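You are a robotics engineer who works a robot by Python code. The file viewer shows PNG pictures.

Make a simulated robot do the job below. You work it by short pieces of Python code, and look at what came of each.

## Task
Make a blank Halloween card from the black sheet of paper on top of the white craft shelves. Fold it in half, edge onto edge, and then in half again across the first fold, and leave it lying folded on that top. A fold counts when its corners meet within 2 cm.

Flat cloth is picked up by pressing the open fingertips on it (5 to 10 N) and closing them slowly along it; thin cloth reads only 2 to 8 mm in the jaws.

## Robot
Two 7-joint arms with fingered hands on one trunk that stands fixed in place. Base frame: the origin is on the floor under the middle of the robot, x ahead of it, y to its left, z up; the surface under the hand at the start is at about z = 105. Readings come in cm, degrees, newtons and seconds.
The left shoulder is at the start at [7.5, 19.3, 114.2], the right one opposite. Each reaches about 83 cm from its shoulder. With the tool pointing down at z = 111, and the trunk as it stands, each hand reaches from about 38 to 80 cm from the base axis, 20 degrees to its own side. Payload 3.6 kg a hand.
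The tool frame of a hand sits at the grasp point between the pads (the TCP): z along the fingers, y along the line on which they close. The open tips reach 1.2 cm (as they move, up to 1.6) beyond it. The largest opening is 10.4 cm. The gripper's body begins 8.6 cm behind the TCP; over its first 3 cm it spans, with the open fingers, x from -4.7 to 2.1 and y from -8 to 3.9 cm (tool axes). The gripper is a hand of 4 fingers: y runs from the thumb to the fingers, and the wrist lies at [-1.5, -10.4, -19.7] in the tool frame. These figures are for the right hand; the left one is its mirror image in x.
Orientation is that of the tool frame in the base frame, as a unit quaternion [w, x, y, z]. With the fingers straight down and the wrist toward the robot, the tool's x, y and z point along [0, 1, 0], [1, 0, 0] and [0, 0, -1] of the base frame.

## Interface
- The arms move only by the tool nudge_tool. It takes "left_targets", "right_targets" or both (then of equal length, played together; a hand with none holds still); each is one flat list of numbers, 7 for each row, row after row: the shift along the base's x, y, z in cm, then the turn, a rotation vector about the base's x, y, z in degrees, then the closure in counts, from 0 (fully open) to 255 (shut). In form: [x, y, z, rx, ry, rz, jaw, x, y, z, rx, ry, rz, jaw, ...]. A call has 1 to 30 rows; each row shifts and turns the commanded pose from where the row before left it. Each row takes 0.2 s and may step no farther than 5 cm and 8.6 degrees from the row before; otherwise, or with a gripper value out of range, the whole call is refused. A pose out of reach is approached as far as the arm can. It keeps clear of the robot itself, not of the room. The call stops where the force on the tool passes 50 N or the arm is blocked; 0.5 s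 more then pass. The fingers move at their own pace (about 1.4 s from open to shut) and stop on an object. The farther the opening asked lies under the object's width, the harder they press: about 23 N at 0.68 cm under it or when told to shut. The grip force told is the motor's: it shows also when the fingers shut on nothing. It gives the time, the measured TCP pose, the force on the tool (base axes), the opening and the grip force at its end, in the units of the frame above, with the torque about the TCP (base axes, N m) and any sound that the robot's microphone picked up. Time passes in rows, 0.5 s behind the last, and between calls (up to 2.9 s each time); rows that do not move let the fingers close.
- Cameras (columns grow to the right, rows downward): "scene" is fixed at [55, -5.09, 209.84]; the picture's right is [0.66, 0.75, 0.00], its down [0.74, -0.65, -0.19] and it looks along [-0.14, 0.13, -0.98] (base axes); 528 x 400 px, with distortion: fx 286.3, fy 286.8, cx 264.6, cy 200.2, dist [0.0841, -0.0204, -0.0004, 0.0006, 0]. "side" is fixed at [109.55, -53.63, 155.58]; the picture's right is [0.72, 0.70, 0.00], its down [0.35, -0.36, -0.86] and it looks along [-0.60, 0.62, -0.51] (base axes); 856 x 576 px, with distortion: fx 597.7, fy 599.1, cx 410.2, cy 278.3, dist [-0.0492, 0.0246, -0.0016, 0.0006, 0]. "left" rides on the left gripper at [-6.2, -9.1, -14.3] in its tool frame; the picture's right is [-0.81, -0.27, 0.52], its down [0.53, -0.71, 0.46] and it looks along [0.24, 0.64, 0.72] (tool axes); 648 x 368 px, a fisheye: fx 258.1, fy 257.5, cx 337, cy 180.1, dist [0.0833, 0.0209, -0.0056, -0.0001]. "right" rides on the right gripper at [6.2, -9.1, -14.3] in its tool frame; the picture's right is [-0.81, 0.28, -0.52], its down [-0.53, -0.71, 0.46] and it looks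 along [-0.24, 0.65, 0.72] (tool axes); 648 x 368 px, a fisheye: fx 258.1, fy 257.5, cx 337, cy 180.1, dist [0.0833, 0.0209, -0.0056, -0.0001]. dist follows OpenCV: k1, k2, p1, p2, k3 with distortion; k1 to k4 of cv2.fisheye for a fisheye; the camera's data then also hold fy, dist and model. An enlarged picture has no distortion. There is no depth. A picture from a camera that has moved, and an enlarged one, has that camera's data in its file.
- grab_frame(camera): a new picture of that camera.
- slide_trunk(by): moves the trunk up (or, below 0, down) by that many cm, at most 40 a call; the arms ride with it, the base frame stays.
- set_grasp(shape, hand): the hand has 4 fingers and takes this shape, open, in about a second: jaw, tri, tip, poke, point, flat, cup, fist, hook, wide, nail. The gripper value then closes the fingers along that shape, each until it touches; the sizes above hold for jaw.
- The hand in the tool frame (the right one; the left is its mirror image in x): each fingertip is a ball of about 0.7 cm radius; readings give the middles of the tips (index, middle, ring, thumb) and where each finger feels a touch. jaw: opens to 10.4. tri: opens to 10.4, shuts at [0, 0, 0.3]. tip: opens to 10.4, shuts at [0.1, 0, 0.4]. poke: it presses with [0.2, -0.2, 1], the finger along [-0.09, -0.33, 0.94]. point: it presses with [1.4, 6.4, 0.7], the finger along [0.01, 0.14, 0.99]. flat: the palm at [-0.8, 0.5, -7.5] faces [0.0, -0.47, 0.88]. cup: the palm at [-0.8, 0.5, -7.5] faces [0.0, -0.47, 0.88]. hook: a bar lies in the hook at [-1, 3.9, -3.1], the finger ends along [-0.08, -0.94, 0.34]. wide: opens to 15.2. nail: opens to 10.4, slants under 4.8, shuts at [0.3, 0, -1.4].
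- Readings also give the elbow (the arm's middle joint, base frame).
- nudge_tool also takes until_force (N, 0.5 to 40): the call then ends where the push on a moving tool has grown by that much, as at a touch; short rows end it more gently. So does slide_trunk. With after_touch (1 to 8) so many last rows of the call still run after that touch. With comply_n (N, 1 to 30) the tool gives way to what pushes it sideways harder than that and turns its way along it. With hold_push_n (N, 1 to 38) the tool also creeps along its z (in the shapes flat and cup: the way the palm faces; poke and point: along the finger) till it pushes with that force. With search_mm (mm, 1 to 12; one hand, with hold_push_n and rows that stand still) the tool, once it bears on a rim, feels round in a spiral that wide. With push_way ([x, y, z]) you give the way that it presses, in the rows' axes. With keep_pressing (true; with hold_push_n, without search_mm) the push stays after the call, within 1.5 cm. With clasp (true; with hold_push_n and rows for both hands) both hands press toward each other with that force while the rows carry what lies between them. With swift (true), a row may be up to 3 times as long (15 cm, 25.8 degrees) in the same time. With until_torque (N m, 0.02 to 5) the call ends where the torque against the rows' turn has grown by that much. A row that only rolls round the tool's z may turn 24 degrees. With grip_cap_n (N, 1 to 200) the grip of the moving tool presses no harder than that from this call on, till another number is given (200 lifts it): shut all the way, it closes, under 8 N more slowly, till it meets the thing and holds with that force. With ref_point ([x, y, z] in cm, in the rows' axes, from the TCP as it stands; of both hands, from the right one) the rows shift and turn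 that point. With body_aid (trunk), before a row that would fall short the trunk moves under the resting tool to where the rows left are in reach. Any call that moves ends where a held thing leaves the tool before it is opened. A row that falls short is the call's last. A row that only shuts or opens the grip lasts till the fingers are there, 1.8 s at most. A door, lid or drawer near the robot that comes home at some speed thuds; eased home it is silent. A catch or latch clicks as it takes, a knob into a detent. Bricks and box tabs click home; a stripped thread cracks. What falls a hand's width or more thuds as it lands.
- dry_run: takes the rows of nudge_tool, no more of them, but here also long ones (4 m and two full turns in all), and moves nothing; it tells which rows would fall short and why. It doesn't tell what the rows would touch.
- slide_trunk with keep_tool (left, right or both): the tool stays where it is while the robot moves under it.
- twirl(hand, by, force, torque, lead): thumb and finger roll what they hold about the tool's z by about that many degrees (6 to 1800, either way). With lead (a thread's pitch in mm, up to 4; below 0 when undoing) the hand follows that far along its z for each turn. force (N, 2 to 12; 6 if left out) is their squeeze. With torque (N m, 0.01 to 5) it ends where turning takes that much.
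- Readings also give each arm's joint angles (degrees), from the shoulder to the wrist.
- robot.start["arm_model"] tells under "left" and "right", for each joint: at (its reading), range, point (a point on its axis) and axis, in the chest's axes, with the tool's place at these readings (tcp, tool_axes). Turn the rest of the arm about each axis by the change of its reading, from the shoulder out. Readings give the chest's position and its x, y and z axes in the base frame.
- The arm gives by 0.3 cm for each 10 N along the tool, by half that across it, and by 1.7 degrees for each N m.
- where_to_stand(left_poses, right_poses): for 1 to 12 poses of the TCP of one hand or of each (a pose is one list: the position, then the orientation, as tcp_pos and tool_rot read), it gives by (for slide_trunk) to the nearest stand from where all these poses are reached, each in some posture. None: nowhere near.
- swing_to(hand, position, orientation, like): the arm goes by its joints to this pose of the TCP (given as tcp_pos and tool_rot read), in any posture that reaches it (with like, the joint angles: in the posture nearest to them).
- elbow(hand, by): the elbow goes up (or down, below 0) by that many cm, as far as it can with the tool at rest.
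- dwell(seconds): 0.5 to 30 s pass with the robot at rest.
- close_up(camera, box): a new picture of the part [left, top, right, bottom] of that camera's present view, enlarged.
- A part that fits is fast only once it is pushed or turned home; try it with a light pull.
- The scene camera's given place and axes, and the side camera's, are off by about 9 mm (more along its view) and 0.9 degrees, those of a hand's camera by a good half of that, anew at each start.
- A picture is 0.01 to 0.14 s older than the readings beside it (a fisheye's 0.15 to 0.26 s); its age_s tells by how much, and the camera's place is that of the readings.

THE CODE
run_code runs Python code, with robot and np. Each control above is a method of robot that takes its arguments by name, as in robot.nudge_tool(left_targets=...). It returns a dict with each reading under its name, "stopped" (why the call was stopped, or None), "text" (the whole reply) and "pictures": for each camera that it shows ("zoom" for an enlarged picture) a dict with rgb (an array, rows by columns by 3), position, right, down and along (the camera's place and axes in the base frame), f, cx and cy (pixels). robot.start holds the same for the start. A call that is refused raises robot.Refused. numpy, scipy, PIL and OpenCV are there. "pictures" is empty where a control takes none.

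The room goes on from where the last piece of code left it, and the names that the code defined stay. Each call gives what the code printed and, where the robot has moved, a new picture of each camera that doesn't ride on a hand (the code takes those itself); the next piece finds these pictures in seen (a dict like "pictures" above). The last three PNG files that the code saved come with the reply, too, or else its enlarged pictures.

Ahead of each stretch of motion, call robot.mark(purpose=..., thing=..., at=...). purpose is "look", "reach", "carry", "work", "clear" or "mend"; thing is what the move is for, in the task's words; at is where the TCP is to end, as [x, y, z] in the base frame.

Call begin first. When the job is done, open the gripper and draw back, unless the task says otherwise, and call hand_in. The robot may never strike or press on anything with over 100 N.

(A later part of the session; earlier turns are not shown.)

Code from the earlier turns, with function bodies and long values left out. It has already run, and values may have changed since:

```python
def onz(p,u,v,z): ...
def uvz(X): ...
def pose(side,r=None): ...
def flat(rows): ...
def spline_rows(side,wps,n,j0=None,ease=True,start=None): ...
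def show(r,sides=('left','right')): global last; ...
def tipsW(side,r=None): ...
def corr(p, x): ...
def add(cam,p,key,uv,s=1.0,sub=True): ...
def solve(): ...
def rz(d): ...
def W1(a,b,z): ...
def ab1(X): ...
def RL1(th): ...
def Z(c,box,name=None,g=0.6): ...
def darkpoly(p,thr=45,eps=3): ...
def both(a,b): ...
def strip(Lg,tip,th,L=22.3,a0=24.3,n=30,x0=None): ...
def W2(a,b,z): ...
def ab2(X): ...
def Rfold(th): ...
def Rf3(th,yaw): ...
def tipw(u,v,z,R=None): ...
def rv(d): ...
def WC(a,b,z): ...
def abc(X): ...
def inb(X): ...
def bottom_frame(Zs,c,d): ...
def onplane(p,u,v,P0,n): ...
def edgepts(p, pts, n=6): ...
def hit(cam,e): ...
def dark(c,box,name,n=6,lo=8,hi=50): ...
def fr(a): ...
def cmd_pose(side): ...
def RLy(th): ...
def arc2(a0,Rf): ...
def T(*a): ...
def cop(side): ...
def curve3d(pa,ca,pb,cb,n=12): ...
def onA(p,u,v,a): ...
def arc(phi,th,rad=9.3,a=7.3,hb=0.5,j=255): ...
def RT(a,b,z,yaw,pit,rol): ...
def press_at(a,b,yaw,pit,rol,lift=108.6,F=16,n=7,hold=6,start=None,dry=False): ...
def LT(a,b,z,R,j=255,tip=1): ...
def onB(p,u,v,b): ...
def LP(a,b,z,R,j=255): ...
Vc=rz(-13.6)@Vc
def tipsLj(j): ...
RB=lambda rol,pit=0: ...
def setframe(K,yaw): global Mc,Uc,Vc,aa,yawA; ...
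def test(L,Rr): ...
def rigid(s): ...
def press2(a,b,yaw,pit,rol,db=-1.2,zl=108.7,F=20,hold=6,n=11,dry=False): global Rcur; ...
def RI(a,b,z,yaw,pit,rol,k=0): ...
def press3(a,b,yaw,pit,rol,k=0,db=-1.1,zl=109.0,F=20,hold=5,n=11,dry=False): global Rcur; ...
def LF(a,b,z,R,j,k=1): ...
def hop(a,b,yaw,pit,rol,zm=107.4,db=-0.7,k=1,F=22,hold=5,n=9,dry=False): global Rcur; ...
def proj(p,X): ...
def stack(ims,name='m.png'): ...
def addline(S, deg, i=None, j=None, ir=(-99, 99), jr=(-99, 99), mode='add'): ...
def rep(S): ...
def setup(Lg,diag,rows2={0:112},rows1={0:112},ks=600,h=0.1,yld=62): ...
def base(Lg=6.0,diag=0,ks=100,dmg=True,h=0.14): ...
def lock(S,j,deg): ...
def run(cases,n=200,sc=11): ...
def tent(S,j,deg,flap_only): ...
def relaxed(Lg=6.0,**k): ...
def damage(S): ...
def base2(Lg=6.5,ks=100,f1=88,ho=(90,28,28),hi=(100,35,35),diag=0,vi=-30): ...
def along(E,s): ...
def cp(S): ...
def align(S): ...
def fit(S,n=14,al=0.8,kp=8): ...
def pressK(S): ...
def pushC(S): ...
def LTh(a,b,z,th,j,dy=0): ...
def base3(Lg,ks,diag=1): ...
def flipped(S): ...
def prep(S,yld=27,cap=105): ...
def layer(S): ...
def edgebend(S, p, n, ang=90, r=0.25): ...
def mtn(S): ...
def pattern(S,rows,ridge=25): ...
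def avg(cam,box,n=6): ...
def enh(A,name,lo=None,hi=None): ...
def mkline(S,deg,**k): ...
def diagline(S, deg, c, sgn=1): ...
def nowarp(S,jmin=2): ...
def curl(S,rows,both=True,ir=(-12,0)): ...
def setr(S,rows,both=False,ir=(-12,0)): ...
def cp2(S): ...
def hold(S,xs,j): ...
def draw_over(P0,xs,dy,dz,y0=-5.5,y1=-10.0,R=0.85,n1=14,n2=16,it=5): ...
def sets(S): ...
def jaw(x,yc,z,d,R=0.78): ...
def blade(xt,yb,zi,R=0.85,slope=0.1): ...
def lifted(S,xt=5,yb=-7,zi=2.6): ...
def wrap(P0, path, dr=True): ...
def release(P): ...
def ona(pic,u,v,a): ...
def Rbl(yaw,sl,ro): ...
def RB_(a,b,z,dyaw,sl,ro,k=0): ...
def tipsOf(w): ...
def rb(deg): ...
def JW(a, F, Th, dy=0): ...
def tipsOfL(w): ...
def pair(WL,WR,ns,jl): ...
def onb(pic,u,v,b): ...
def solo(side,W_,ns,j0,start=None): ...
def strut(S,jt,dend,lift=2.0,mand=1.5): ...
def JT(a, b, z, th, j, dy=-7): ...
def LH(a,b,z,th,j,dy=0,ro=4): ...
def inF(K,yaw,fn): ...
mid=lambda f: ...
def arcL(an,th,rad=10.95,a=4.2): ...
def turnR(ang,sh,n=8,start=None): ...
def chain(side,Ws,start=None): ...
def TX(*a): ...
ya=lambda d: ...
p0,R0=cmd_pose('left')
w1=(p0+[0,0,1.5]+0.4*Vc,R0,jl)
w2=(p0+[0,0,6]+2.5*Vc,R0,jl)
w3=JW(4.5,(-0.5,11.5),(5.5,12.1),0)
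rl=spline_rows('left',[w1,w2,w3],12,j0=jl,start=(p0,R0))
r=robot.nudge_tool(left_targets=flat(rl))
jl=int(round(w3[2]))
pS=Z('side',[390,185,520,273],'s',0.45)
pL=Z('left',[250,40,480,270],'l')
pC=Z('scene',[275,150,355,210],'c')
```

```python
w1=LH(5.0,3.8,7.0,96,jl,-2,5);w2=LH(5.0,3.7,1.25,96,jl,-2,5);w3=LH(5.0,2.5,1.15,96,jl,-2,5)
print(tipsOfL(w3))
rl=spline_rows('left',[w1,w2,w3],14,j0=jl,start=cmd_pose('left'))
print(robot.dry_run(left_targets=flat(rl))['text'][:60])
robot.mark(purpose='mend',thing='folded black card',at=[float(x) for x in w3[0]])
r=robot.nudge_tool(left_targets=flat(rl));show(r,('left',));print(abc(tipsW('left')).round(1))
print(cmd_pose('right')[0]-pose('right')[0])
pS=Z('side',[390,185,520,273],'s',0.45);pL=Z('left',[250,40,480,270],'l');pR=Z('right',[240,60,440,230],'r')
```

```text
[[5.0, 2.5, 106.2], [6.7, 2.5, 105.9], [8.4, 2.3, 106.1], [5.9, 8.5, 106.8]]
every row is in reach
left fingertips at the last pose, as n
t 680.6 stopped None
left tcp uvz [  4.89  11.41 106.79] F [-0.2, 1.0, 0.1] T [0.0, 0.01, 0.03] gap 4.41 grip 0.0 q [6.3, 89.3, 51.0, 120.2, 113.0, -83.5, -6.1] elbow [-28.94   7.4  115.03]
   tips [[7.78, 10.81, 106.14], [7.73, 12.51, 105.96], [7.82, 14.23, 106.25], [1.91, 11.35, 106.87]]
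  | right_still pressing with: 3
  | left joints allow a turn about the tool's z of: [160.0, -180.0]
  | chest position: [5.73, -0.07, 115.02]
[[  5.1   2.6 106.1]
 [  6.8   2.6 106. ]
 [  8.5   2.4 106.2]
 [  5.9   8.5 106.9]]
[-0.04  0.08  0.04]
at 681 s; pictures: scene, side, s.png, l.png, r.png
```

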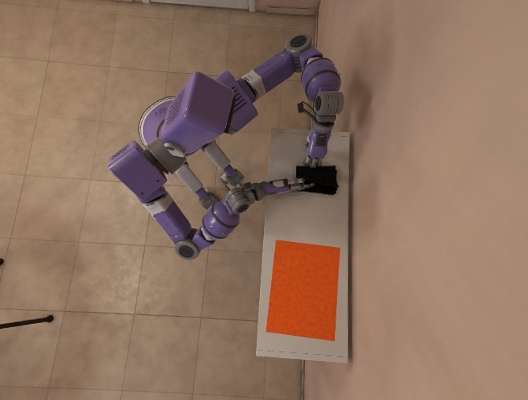

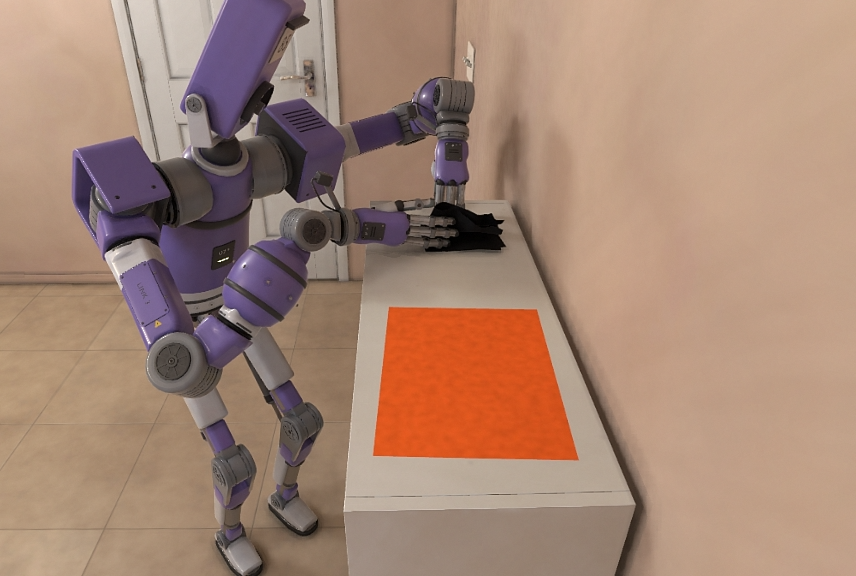

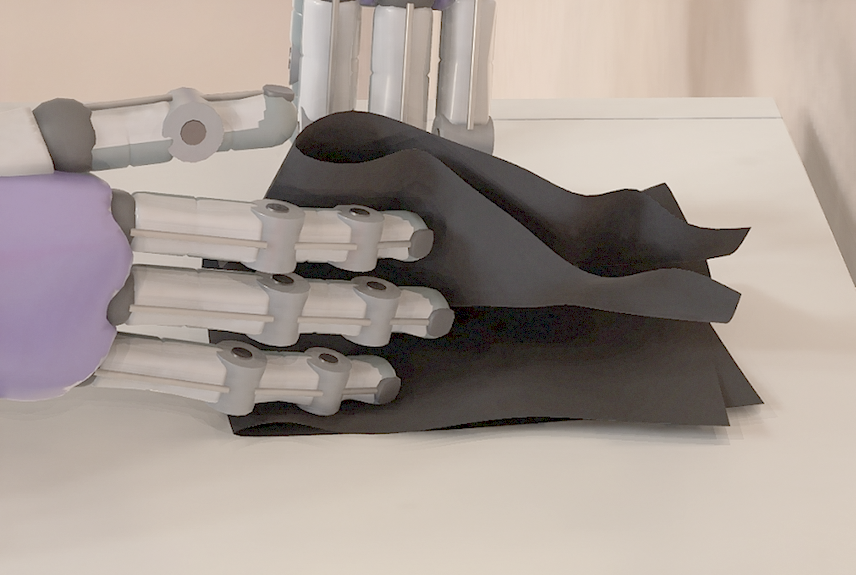

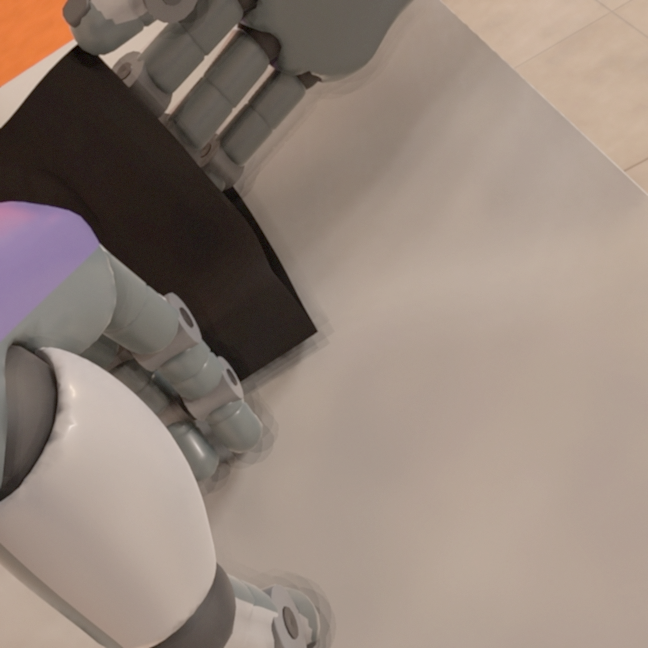

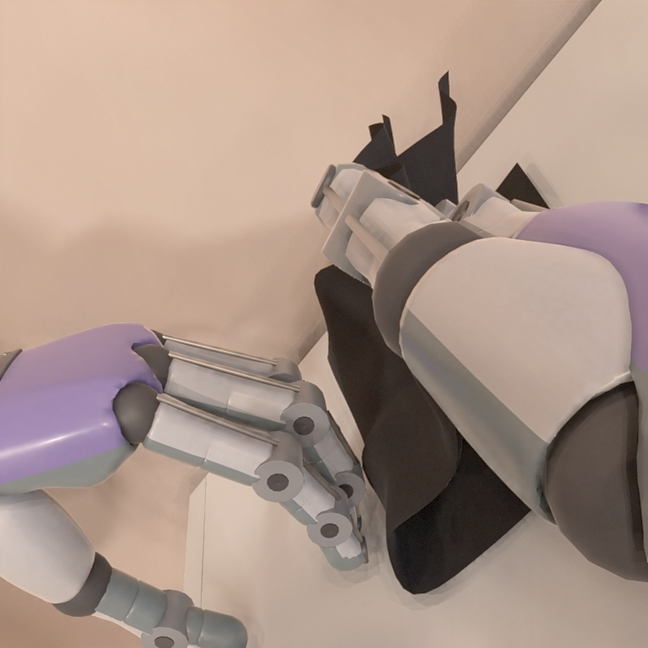

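```python
rr=[[0,0,0.25,0,0,0,0]]*3+[[0,0,0,0,0,0,0]]*6
rl=[[0,0,0,0,0,0,jl]]*3+[list(-Vc*1.6/6)+[0,0,0,jl]]*6
robot.mark(purpose='mend',thing='folded black card',at=[float(x) for x in pose('left')[0]-1.6*Vc])
r=robot.nudge_tool(left_targets=flat(rl),right_targets=flat(rr),until_force=6);show(r);print(abc(tipsW('right')).round(1),abc(tipsW('left')).round(1))
pS=Z('side',[390,185,520,273],'s',0.45);pL=Z('left',[250,40,480,270],'l');pC=Z('scene',[275,150,355,210],'c')
```

```text
t 682.9 stopped None
left tcp uvz [  6.46  11.53 106.81] F [0.8, -0.1, 0.7] T [0.02, -0.01, -0.01] gap 4.41 grip 0.1 q [5.1, 93.1, 49.6, 119.1, 113.7, -79.6, -5.8] elbow [-27.7    7.81 116.66]
   tips [[9.36, 10.93, 106.16], [9.41, 12.62, 106.05], [9.39, 14.36, 106.27], [3.49, 11.47, 106.89]]
right tcp uvz [ 10.75   4.39 110.99] F [0.1, 0.4, 0.5] T [0.05, -0.04, -0.01] gap 9.61 grip 0.1 q [83.1, 13.3, -55.4, 124.0, -131.4, 50.6, -69.3] elbow [ 38.79 -31.59  96.79]
   tips [[17.0, 12.13, 110.52], [16.91, 12.86, 108.18], [17.1, 11.46, 106.21], [17.31, 8.36, 114.37]]
  | left joints allow a turn about the tool's z of: [160.0, -180.0]
  | right joints allow a turn about the tool's z of: [360.0, -170.0]
  | chest position: [5.74, -0.07, 115.02]
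[[  6.   -6.7 110.5]
 [  6.7  -6.6 108.2]
 [  5.3  -6.7 106.2]
 [  2.2  -6.8 114.4]] [[  5.1   1.  106.2]
 [  6.8   0.9 106.1]
 [  8.5   0.8 106.3]
 [  5.9   6.9 106.9]]
at 683 s; pictures: scene, side, s.png, l.png, c.png
```

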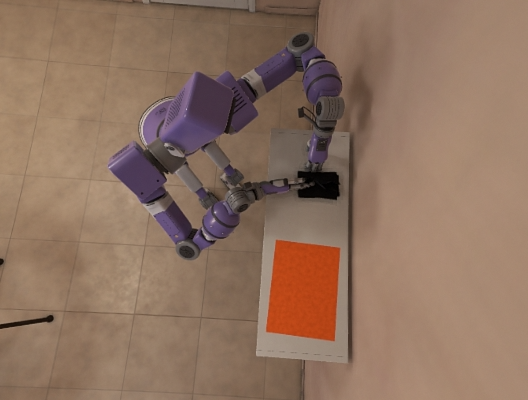

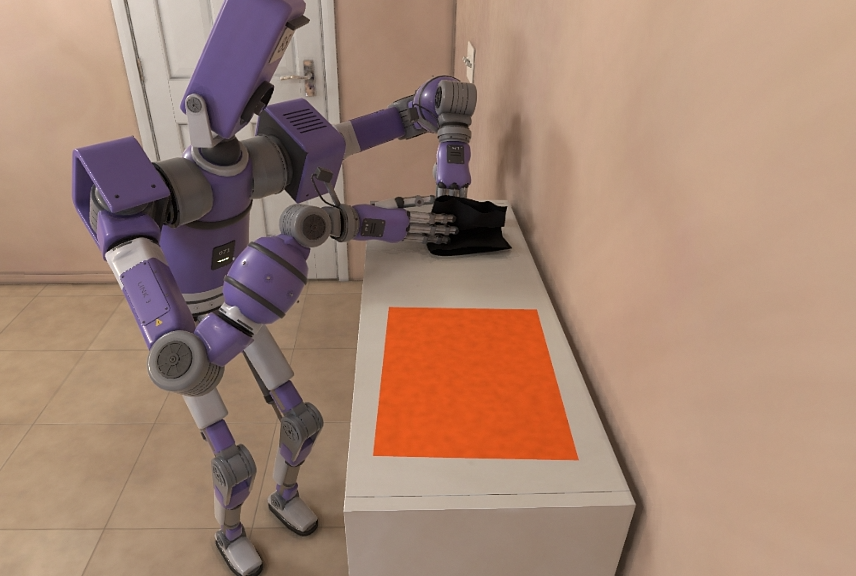

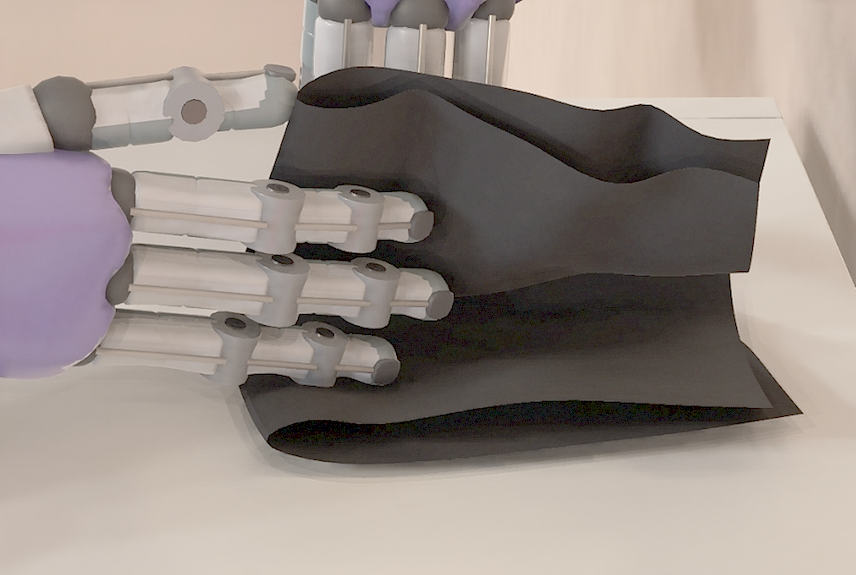

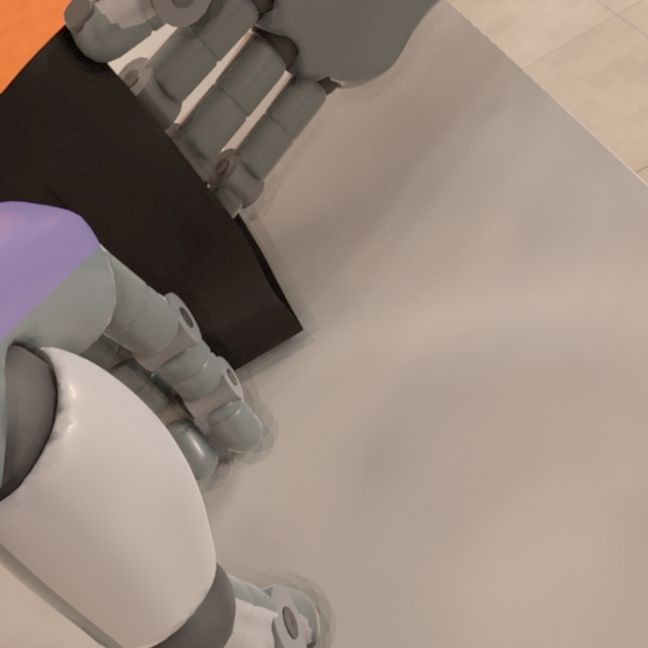

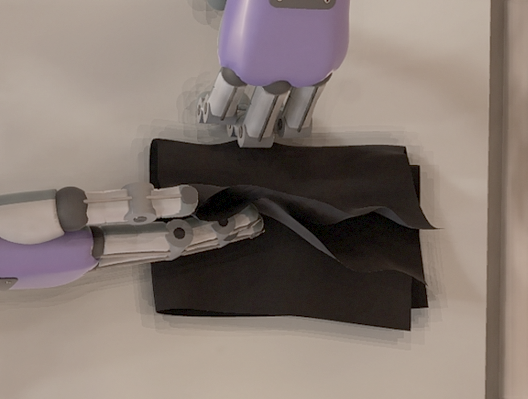

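```python
pR=Z('right',[240,40,440,230],'r');pS2=Z('side',[415,190,475,230],'s2',0.4)
print('K',T((pL,303,329),(pC,151,139)),'M1',T((pS,267,441),(pC,156,312)))
print('M2',T((pS,297,92),(pC,196,212)))
print('A',T((pS,772,406),(pC,411,330)),'D',T((pS,803,413),(pC,428,308)),'B',T((pS,758,182),(pC,427,287)),'C',T((pS,769,140),(pC,444,228)))
print([abc(onz(pC,*px,106.5)).round(1).tolist() for px in ((151,139),(200,143),(300,147),(350,145),(405,146))])
print('inner edge',T((pS,420,90),(pC,258,200)),'outer edge',T((pS,375,67),(pC,245,186)))
```

```text
K ([1.6, -1.1, 106.0], [0.09, 0.09]) M1 ([1.5, -11.0, 106.2], [0.02, 0.02])
M2 ([2.7, -7.6, 114.9], [0.05, 0.05])
A ([15.1, -12.5, 107.2], [0.05, 0.05]) D ([16.4, -11.1, 106.2], [0.02, 0.02]) B ([14.5, -11.4, 113.4], [0.06, 0.06]) C ([15.6, -8.3, 113.2], [0.07, 0.07])
[[1.6, -1.3, 106.5], [4.3, -1.5, 106.5], [9.9, -1.9, 106.5], [12.6, -1.8, 106.5], [15.7, -2.0, 106.5]]
inner edge ([6.0, -6.9, 114.5], [0.07, 0.07]) outer edge ([5.1, -6.3, 115.0], [0.15, 0.15])
at 683 s; pictures: r.png, s2.png
```

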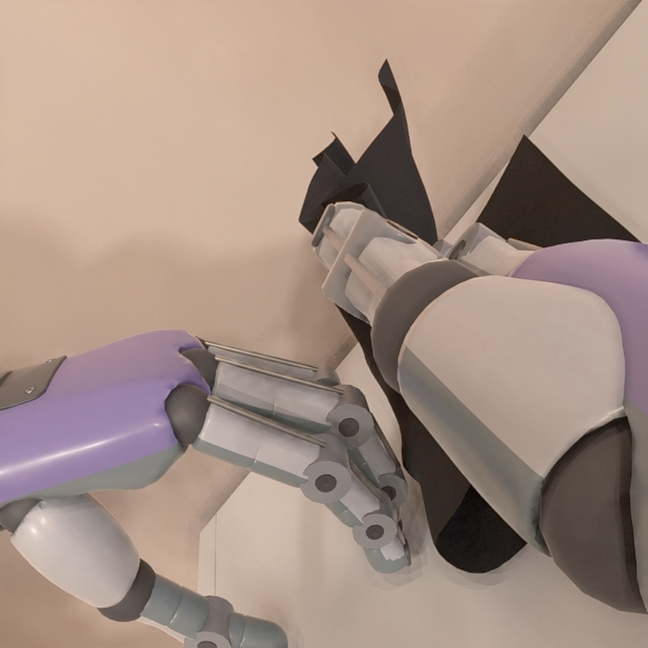

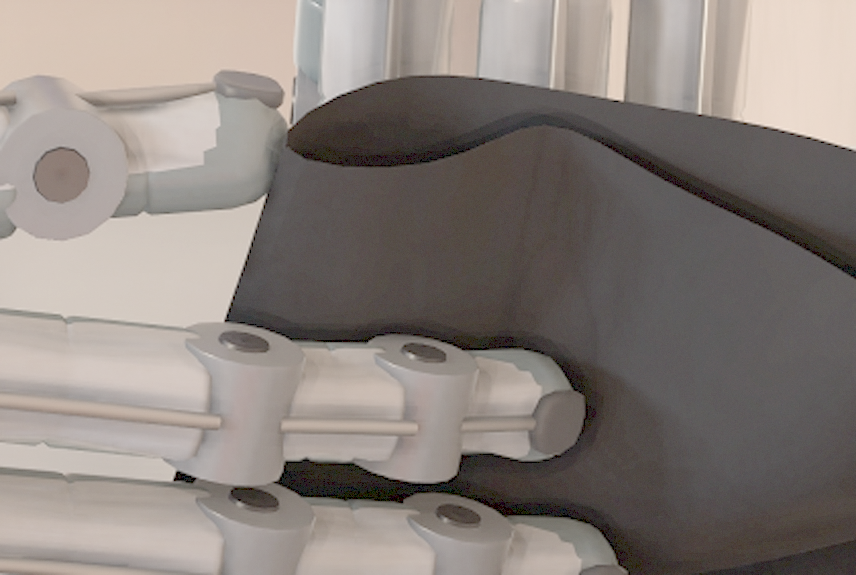

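```python
rl=[list(-Vc*0.8/4)+[0,0,0,jl]]*4
robot.mark(purpose='mend',thing='folded black card',at=[float(x) for x in pose('left')[0]-0.8*Vc])
r=robot.nudge_tool(left_targets=flat(rl),until_force=6);show(r,('left',))
r=robot.nudge_tool(right_targets=[0,0,-0.15,0,0,0,0]*4+[0,0,0,0,0,0,0]*3,hold_push_n=3.0,push_way=[0,0,-1],keep_pressing=True);show(r,('right',))
print(abc(tipsW('right')).round(1),abc(tipsW('left')).round(1))
pS=Z('side',[390,185,520,273],'s',0.45);pL=Z('left',[250,40,480,270],'l');pC=Z('scene',[275,150,355,210],'c')
```

```text
t 684.1 stopped None
left tcp uvz [  7.4   11.45 106.76] F [-0.7, 0.1, 0.5] T [0.01, -0.02, -0.01] gap 4.41 grip 0.0 q [4.5, 94.8, 49.1, 118.7, 114.1, -77.8, -5.5] elbow [-27.46   7.95 117.73]
   tips [[10.29, 10.85, 106.11], [10.18, 12.61, 105.97], [10.32, 14.28, 106.22], [4.42, 11.4, 106.84]]
  | left joints allow a turn about the tool's z of: [160.0, -180.0]
  | chest position: [5.74, -0.07, 115.02]
t 686.4 stopped None
right tcp uvz [ 10.63   4.34 110.21] F [0.0, 0.5, 3.6] T [0.02, -0.29, 0.01] gap 0.0 grip 0.1 q [82.0, 13.7, -56.1, 124.0, -132.3, 49.5, -70.3] elbow [ 38.5  -32.46  96.36]
   tips [[16.78, 12.23, 109.97], [16.35, 12.81, 107.43], [17.14, 11.44, 105.77], [17.15, 8.32, 113.75]]
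  | left_mean force: [-0.51, 0.71, 0.63]
  | right_mean force: [0.87, -0.58, 2.56]
  | right_still pressing with: 3
  | right joints allow a turn about the tool's z of: [360.0, -170.0]
  | chest position: [5.72, -0.07, 115.02]
[[  6.1  -6.4 110. ]
 [  6.7  -6.  107.4]
 [  5.3  -6.8 105.8]
 [  2.1  -6.6 113.7]] [[  5.    0.1 106.1]
 [  6.7   0.1 106.1]
 [  8.4  -0.1 106.2]
 [  5.8   6.  106.8]]
at 688 s; pictures: scene, side, s.png, l.png, c.png
```

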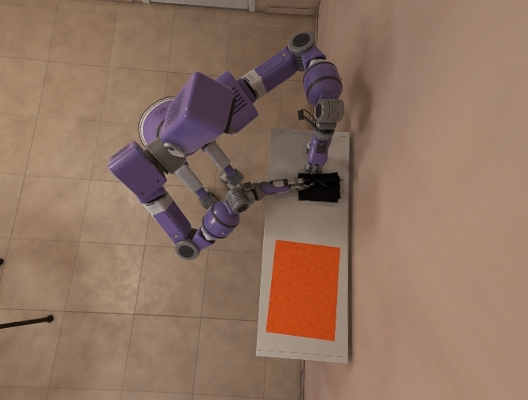

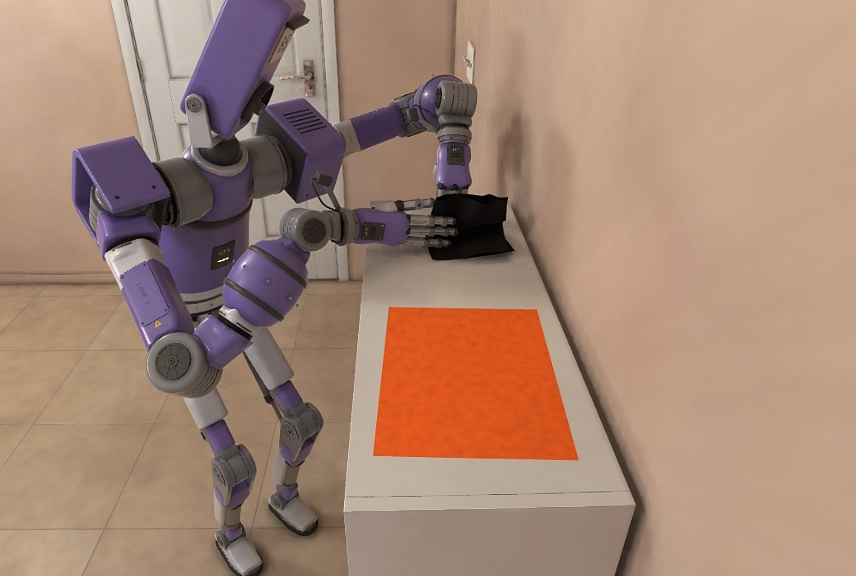

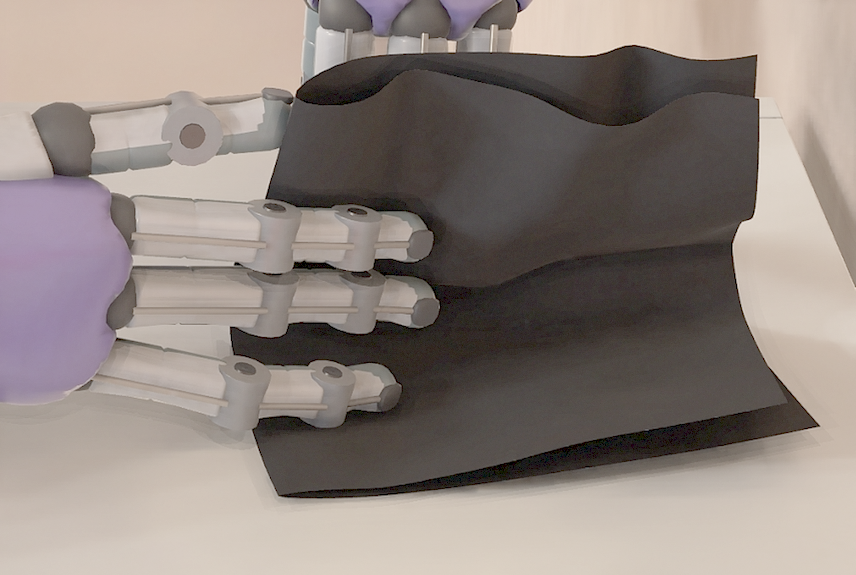

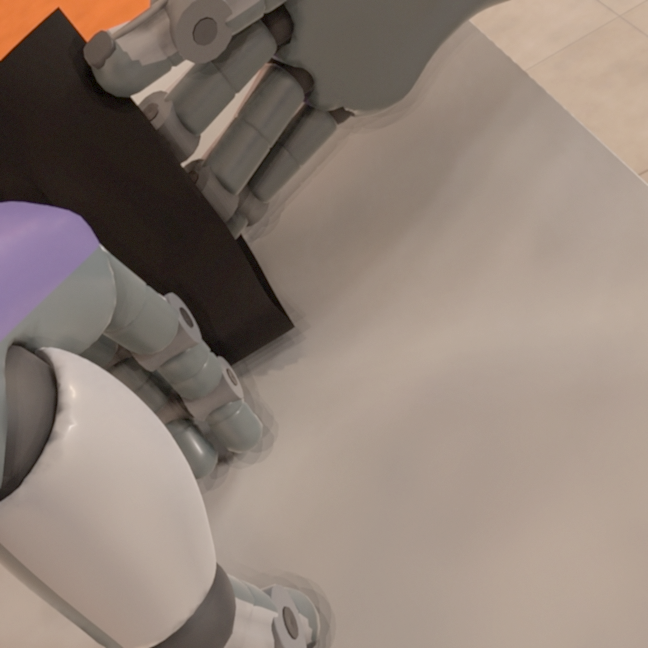

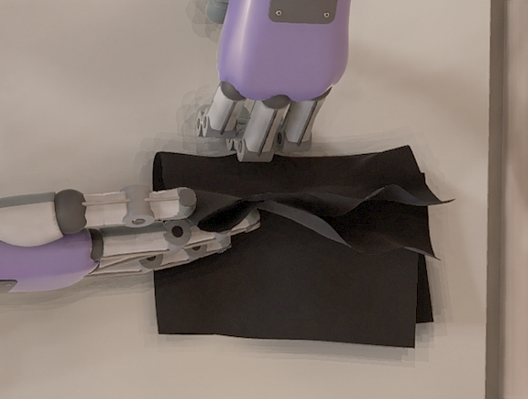

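```python
print('K',T((pL,295,326),(pC,154,152)),'M1',T((pS,281,496),(pC,158,333)))
print('M2',T((pS,296,93),(pC,196,222)),T((pS,296,93),(pL,58,9)))
print('A',T((pS,787,403),(pC,414,347)),'D',T((pS,819,426),(pC,434,320)),'B',T((pS,758,98),(pC,439,260)),'C',T((pS,756,55),(pC,454,200)))
print([abc(onz(pC,*px,106.5)).round(1).tolist() for px in ((154,152),(200,157),(300,156),(350,155),(409,146))])
print('inner edge',T((pS,415,69),(pC,265,203)),'outer edge',T((pS,385,55),(pC,250,193)))
print(uvz(WC(0,0,0)),uvz(WC(16.5,-6,0)))
def JWj(a,F,Th,dy=0):
    w=JW(a,F,Th,dy);return (w[0],w[1],int(round(w[2])))
A0_=4.6
Wp=[JWj(A0_,(-0.6,3.5),(5.4,4.2)),JWj(A0_,(-3.3,7.2),(2.7,7.9)),JWj(A0_,(-5.8,8.3),(0.2,8.9)),JWj(A0_,(-7.5,8.0),(-1.5,8.6)),JWj(A0_,(-8.6,7.0),(-2.6,7.6))]
for w in Wp: print(tipsOfL(w))
rl=spline_rows('left',Wp,20,j0=jl,start=cmd_pose('left'))
print(robot.dry_run(left_targets=flat(rl))['text'][:160])
```

```text
K ([1.6, -2.0, 106.4], [0.11, 0.11]) M1 ([1.7, -11.9, 105.0], [0.01, 0.01])
M2 ([2.6, -8.1, 115.1], [0.08, 0.08]) ([2.4, -8.6, 115.3], [0.03, 0.03])
A ([15.1, -13.5, 107.9], [0.02, 0.02]) D ([16.7, -11.7, 106.2], [0.03, 0.03]) B ([14.6, -10.4, 115.4], [0.1, 0.1]) C ([15.5, -7.3, 115.3], [0.22, 0.22])
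[[1.7, -2.0, 106.5], [4.3, -2.3, 106.5], [9.8, -2.4, 106.5], [12.6, -2.4, 106.5], [15.9, -2.0, 106.5]]
inner edge ([6.0, -7.3, 115.3], [0.15, 0.15]) outer edge ([5.3, -6.8, 115.5], [0.14, 0.14])
[10.64  5.87  0.  ] [15.85 22.63  0.  ]
[[4.6, -0.6, 108.5], [6.3, -0.6, 108.4], [8.0, -0.7, 108.8], [5.2, 5.4, 109.3]]
[[4.6, -3.3, 112.2], [6.3, -3.3, 112.1], [8.0, -3.4, 112.5], [5.2, 2.7, 113.0]]
[[4.6, -5.8, 113.3], [6.3, -5.8, 113.2], [8.0, -5.9, 113.6], [5.2, 0.2, 114.0]]
[[4.6, -7.5, 113.0], [6.3, -7.5, 112.9], [8.0, -7.6, 113.3], [5.2, -1.5, 113.7]]
[[4.6, -8.6, 112.0], [6.3, -8.6, 111.9], [8.0, -8.7, 112.3], [5.2, -2.6, 112.7]]
every row is in reach
left fingertips at the last pose, as now bent (base frame): [[47.5, 20.8, 111.9], [48.6, 22.1, 111.9], [49.7, 23.4, 112.3], [43.3, 25.1, 1
at 688 s; pictures: scene, side
```

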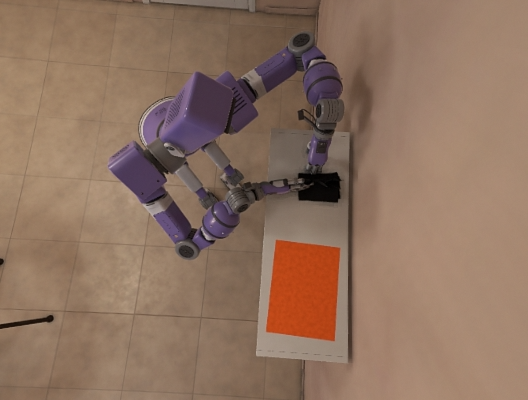

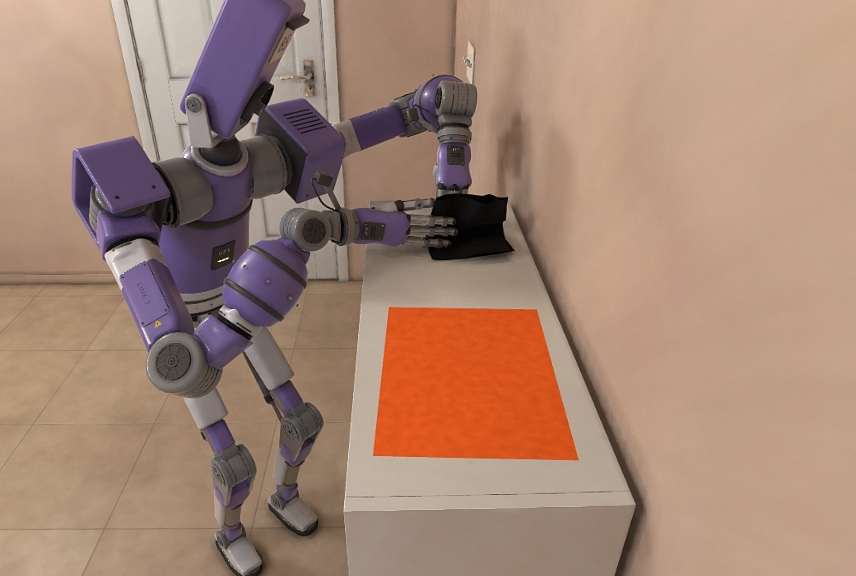

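```python
robot.mark(purpose='mend',thing='folded black card',at=[float(x) for x in Wp[-1][0]])
r=robot.nudge_tool(left_targets=flat(rl),until_force=7);show(r);jl=Wp[-1][2]
print(abc(tipsW('right')).round(1),abc(tipsW('left')).round(1))
pS=Z('side',[390,185,520,273],'s',0.45);pL=Z('left',[250,100,480,330],'l');pR=Z('right',[240,20,460,210],'r')
```

```text
t 693.8 stopped None
left tcp uvz [ 15.98  11.36 112.59] F [-0.5, -0.1, 1.6] T [-0.03, 0.01, -0.04] gap 4.34 grip 0.1 q [-2.3, 116.0, 56.0, 109.9, 117.5, -69.5, 0.9] elbow [-20.41   9.09 126.53]
   tips [[18.88, 10.88, 111.87], [18.84, 12.57, 111.91], [18.84, 14.29, 112.31], [13.01, 11.23, 112.67]]
right tcp uvz [ 10.63   4.31 110.32] F [0.2, -1.0, 2.4] T [0.04, -0.19, 0.0] gap 9.62 grip 0.0 q [81.9, 13.8, -56.0, 123.8, -132.1, 49.3, -70.4] elbow [ 38.8  -32.12  96.22]
   tips [[16.8, 12.15, 109.97], [16.26, 12.71, 107.6], [16.85, 11.5, 105.7], [17.16, 8.31, 113.83]]
  | right_still pressing with: 3
  | left joints allow a turn about the tool's z of: [110.0, -120.0]
  | chest position: [5.73, -0.11, 115.27]
[[  6.   -6.5 110. ]
 [  6.6  -5.9 107.6]
 [  5.3  -6.5 105.7]
 [  2.1  -6.6 113.8]] [[  4.6  -8.5 111.9]
 [  6.3  -8.5 111.9]
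 [  8.   -8.6 112.3]
 [  5.2  -2.6 112.7]]
at 694 s; pictures: scene, side, s.png, l.png, r.png
```

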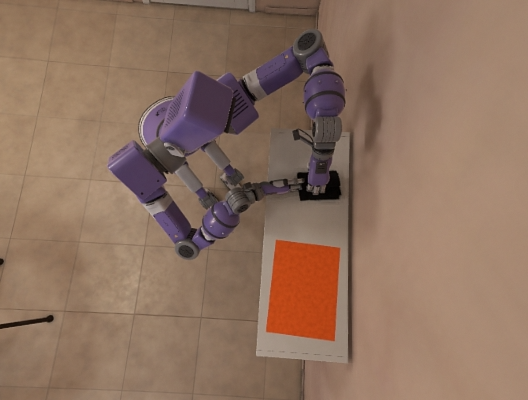

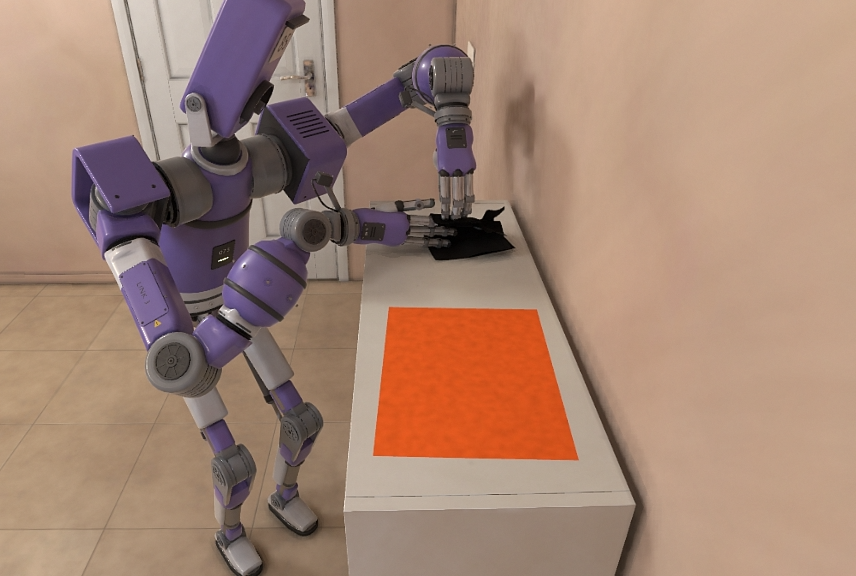

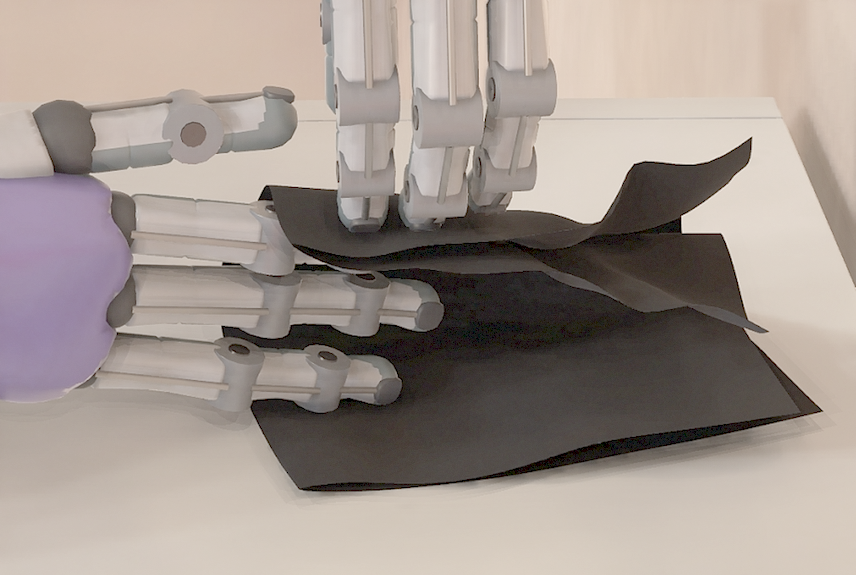

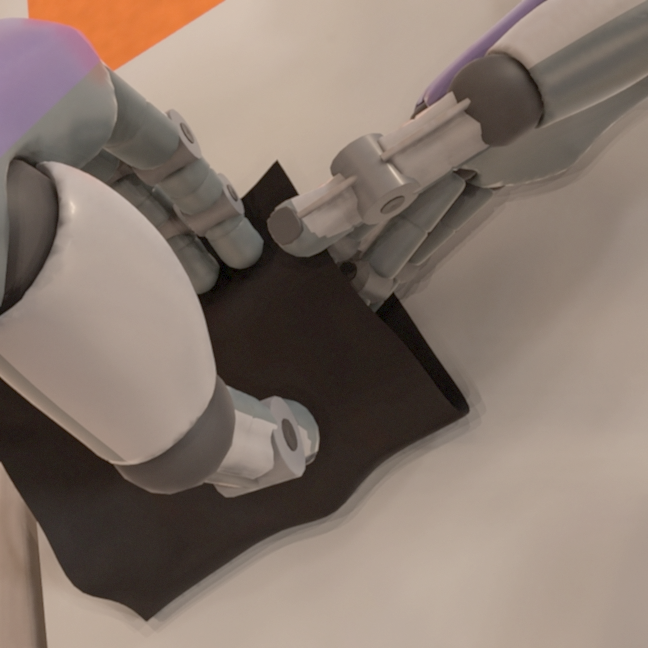

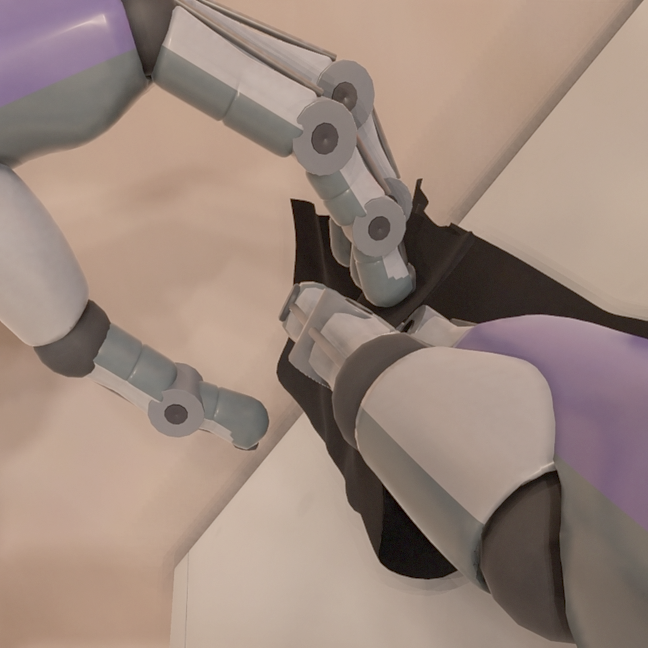

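```python
pC=Z('scene',[275,150,355,210],'c')
print('M2',T((pS,294,247),(pL,277,160)),'Ktop',T((pS,268,186),(pL,460,410)),T((pL,462,410),(pR,381,545)),'Kout',T((pL,470,408),(pR,385,570)))
print('B',T((pS,769,331),(pR,419,179)),'C',T((pS,752,137),(pR,291,199)))
print('hinge',[abc(onz(pL,*px,106.8)).round(1).tolist() for px in ((470,408),(385,460),(335,512),(260,540),(148,620))])
```

```text
M2 ([2.1, -10.5, 111.7], [0.1, 0.1]) Ktop ([2.0, -1.7, 109.4], [0.81, 0.81]) ([1.4, -2.2, 107.9], [0.38, 0.38]) Kout ([1.1, -1.9, 107.6], [0.11, 0.11])
B ([14.8, -12.3, 109.5], [0.06, 0.06]) C ([15.0, -8.6, 113.4], [0.03, 0.03])
hinge [[1.1, -2.0, 106.8], [4.3, -1.8, 106.8], [6.6, -1.1, 106.8], [9.4, -1.4, 106.8], [14.5, -0.7, 106.8]]
at 694 s; pictures: c.png
```

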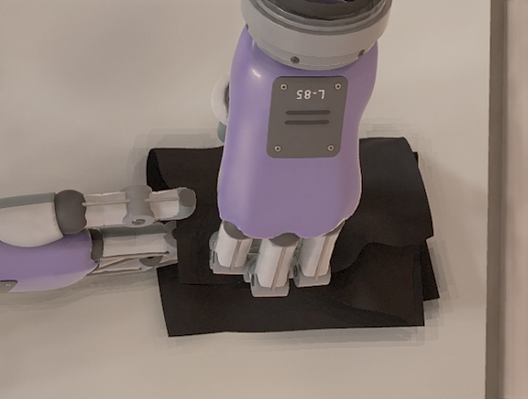

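```python
Wp=[JWj(4.4,(-9.05,5.7),(-3.4,6.4),1),JWj(4.3,(-8.85,4.2),(-4.05,4.6),1)]
for w in Wp: print(tipsOfL(w),w[2])
rl=solo('left',Wp,[4,6],jl)
print(robot.dry_run(left_targets=flat(rl))['text'][:60])
robot.mark(purpose='mend',thing='folded black card',at=[float(x) for x in Wp[-1][0]])
r=robot.nudge_tool(left_targets=flat(rl),until_force=7);show(r);jl=Wp[-1][2]
print(abc(tipsW('right')).round(1),abc(tipsW('left')).round(1))
pS=Z('side',[390,185,520,273],'s',0.45);pL=Z('left',[250,100,480,330],'l');pR=Z('right',[240,20,460,210],'r')
```

```text
[[4.4, -9.1, 110.7], [6.1, -9.0, 110.6], [7.8, -9.1, 111.0], [4.9, -3.4, 111.5]] 152
[[4.3, -8.8, 109.2], [6.0, -8.8, 109.1], [7.7, -8.9, 109.5], [4.8, -4.1, 109.7]] 174
every row is in reach
left fingertips at the last pose, as n
t 696.6 stopped None
left tcp uvz [ 16.98  11.02 109.88] F [1.1, -0.1, 3.2] T [0.0, 0.01, 0.0] gap 3.23 grip 5.1 q [-4.2, 115.2, 53.8, 113.4, 113.6, -64.2, 4.5] elbow [-20.32   9.54 125.95]
   tips [[19.31, 10.55, 109.32], [19.12, 12.31, 109.32], [18.86, 13.96, 109.73], [14.86, 10.79, 109.88]]
right tcp uvz [ 10.63   4.3  110.32] F [0.1, -1.0, 3.5] T [0.0, -0.36, -0.03] gap 9.62 grip 0.1 q [82.0, 13.8, -56.1, 123.9, -132.2, 49.5, -70.3] elbow [ 38.8  -32.12  96.22]
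   tips [[16.67, 12.07, 109.99], [16.32, 12.67, 107.61], [17.22, 11.36, 105.7], [17.17, 8.28, 113.85]]
  | right_still pressing with: 3
  | left joints allow a turn about the tool's z of: [120.0, -120.0]
  | chest position: [5.74, -0.12, 115.27]
[[  5.9  -6.3 110. ]
 [  6.5  -6.  107.6]
 [  5.2  -6.8 105.7]
 [  2.1  -6.6 113.8]] [[  4.3  -8.9 109.3]
 [  6.   -8.8 109.3]
 [  7.7  -8.6 109.7]
 [  4.7  -4.5 109.9]]
at 697 s; pictures: scene, side, s.png, l.png, r.png
```

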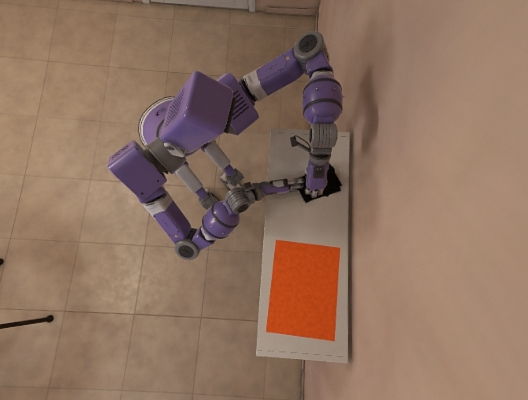

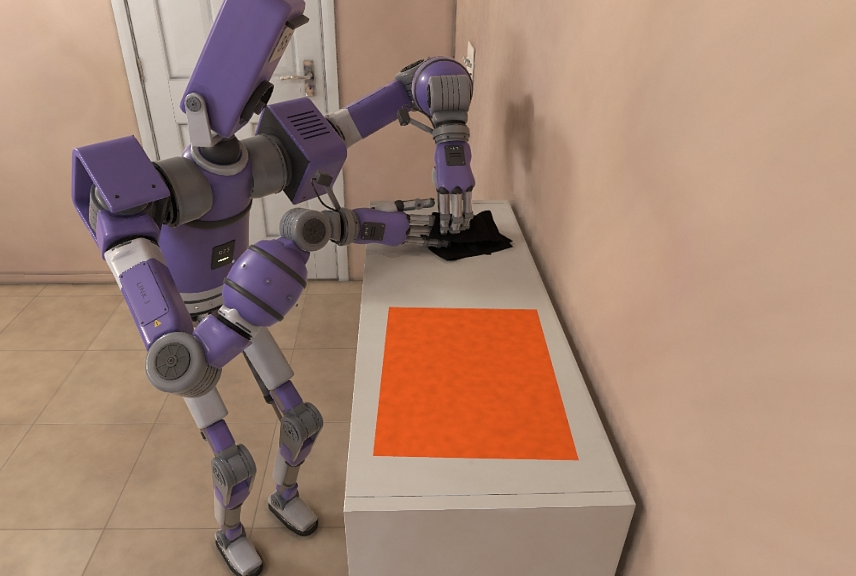

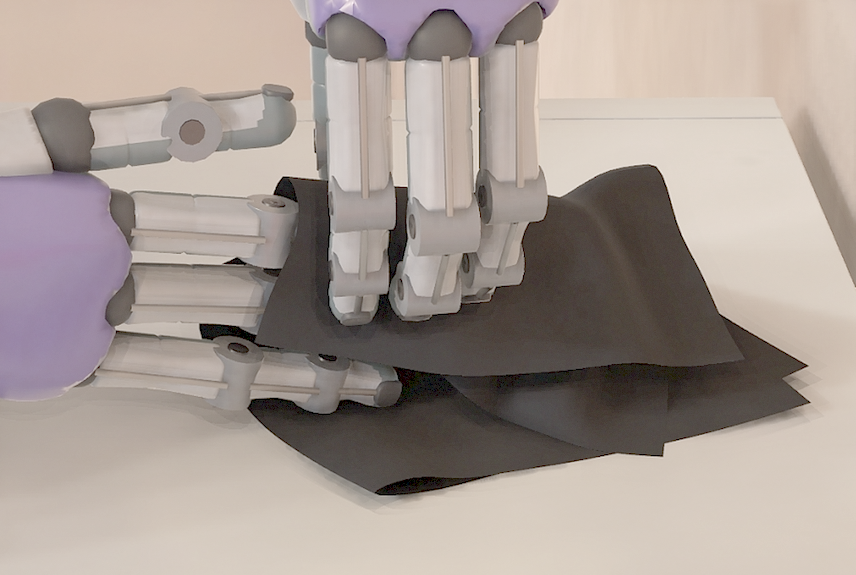

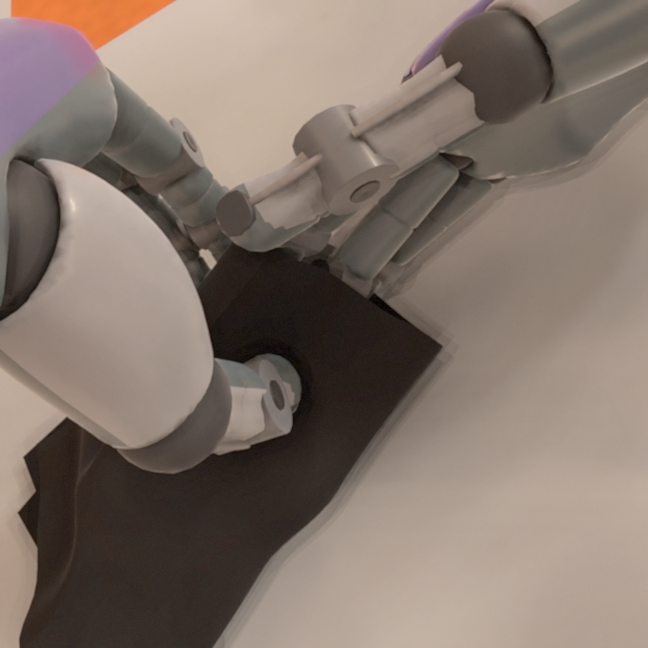

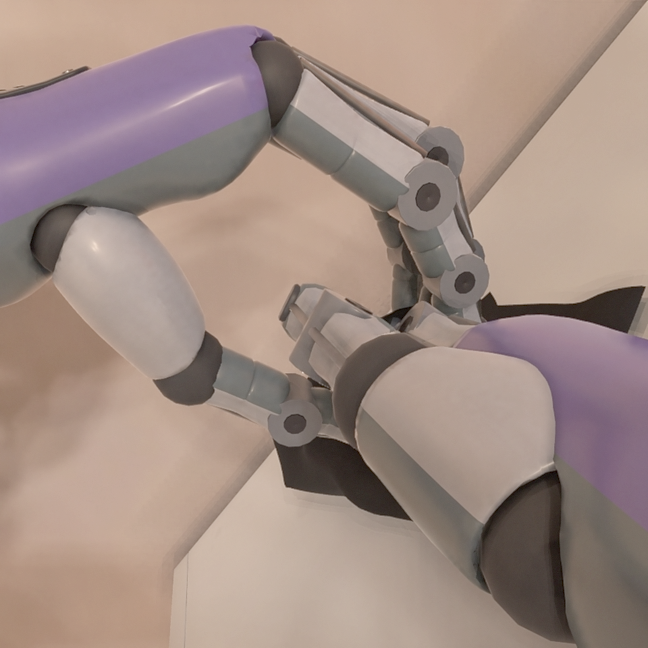

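```python
pC=Z('scene',[275,145,360,209],'c');pL2=Z('left',[200,130,460,368],'l2');pR2=Z('right',[260,60,520,220],'r2')
```

```text
at 697 s; pictures: c.png, l2.png, r2.png
```

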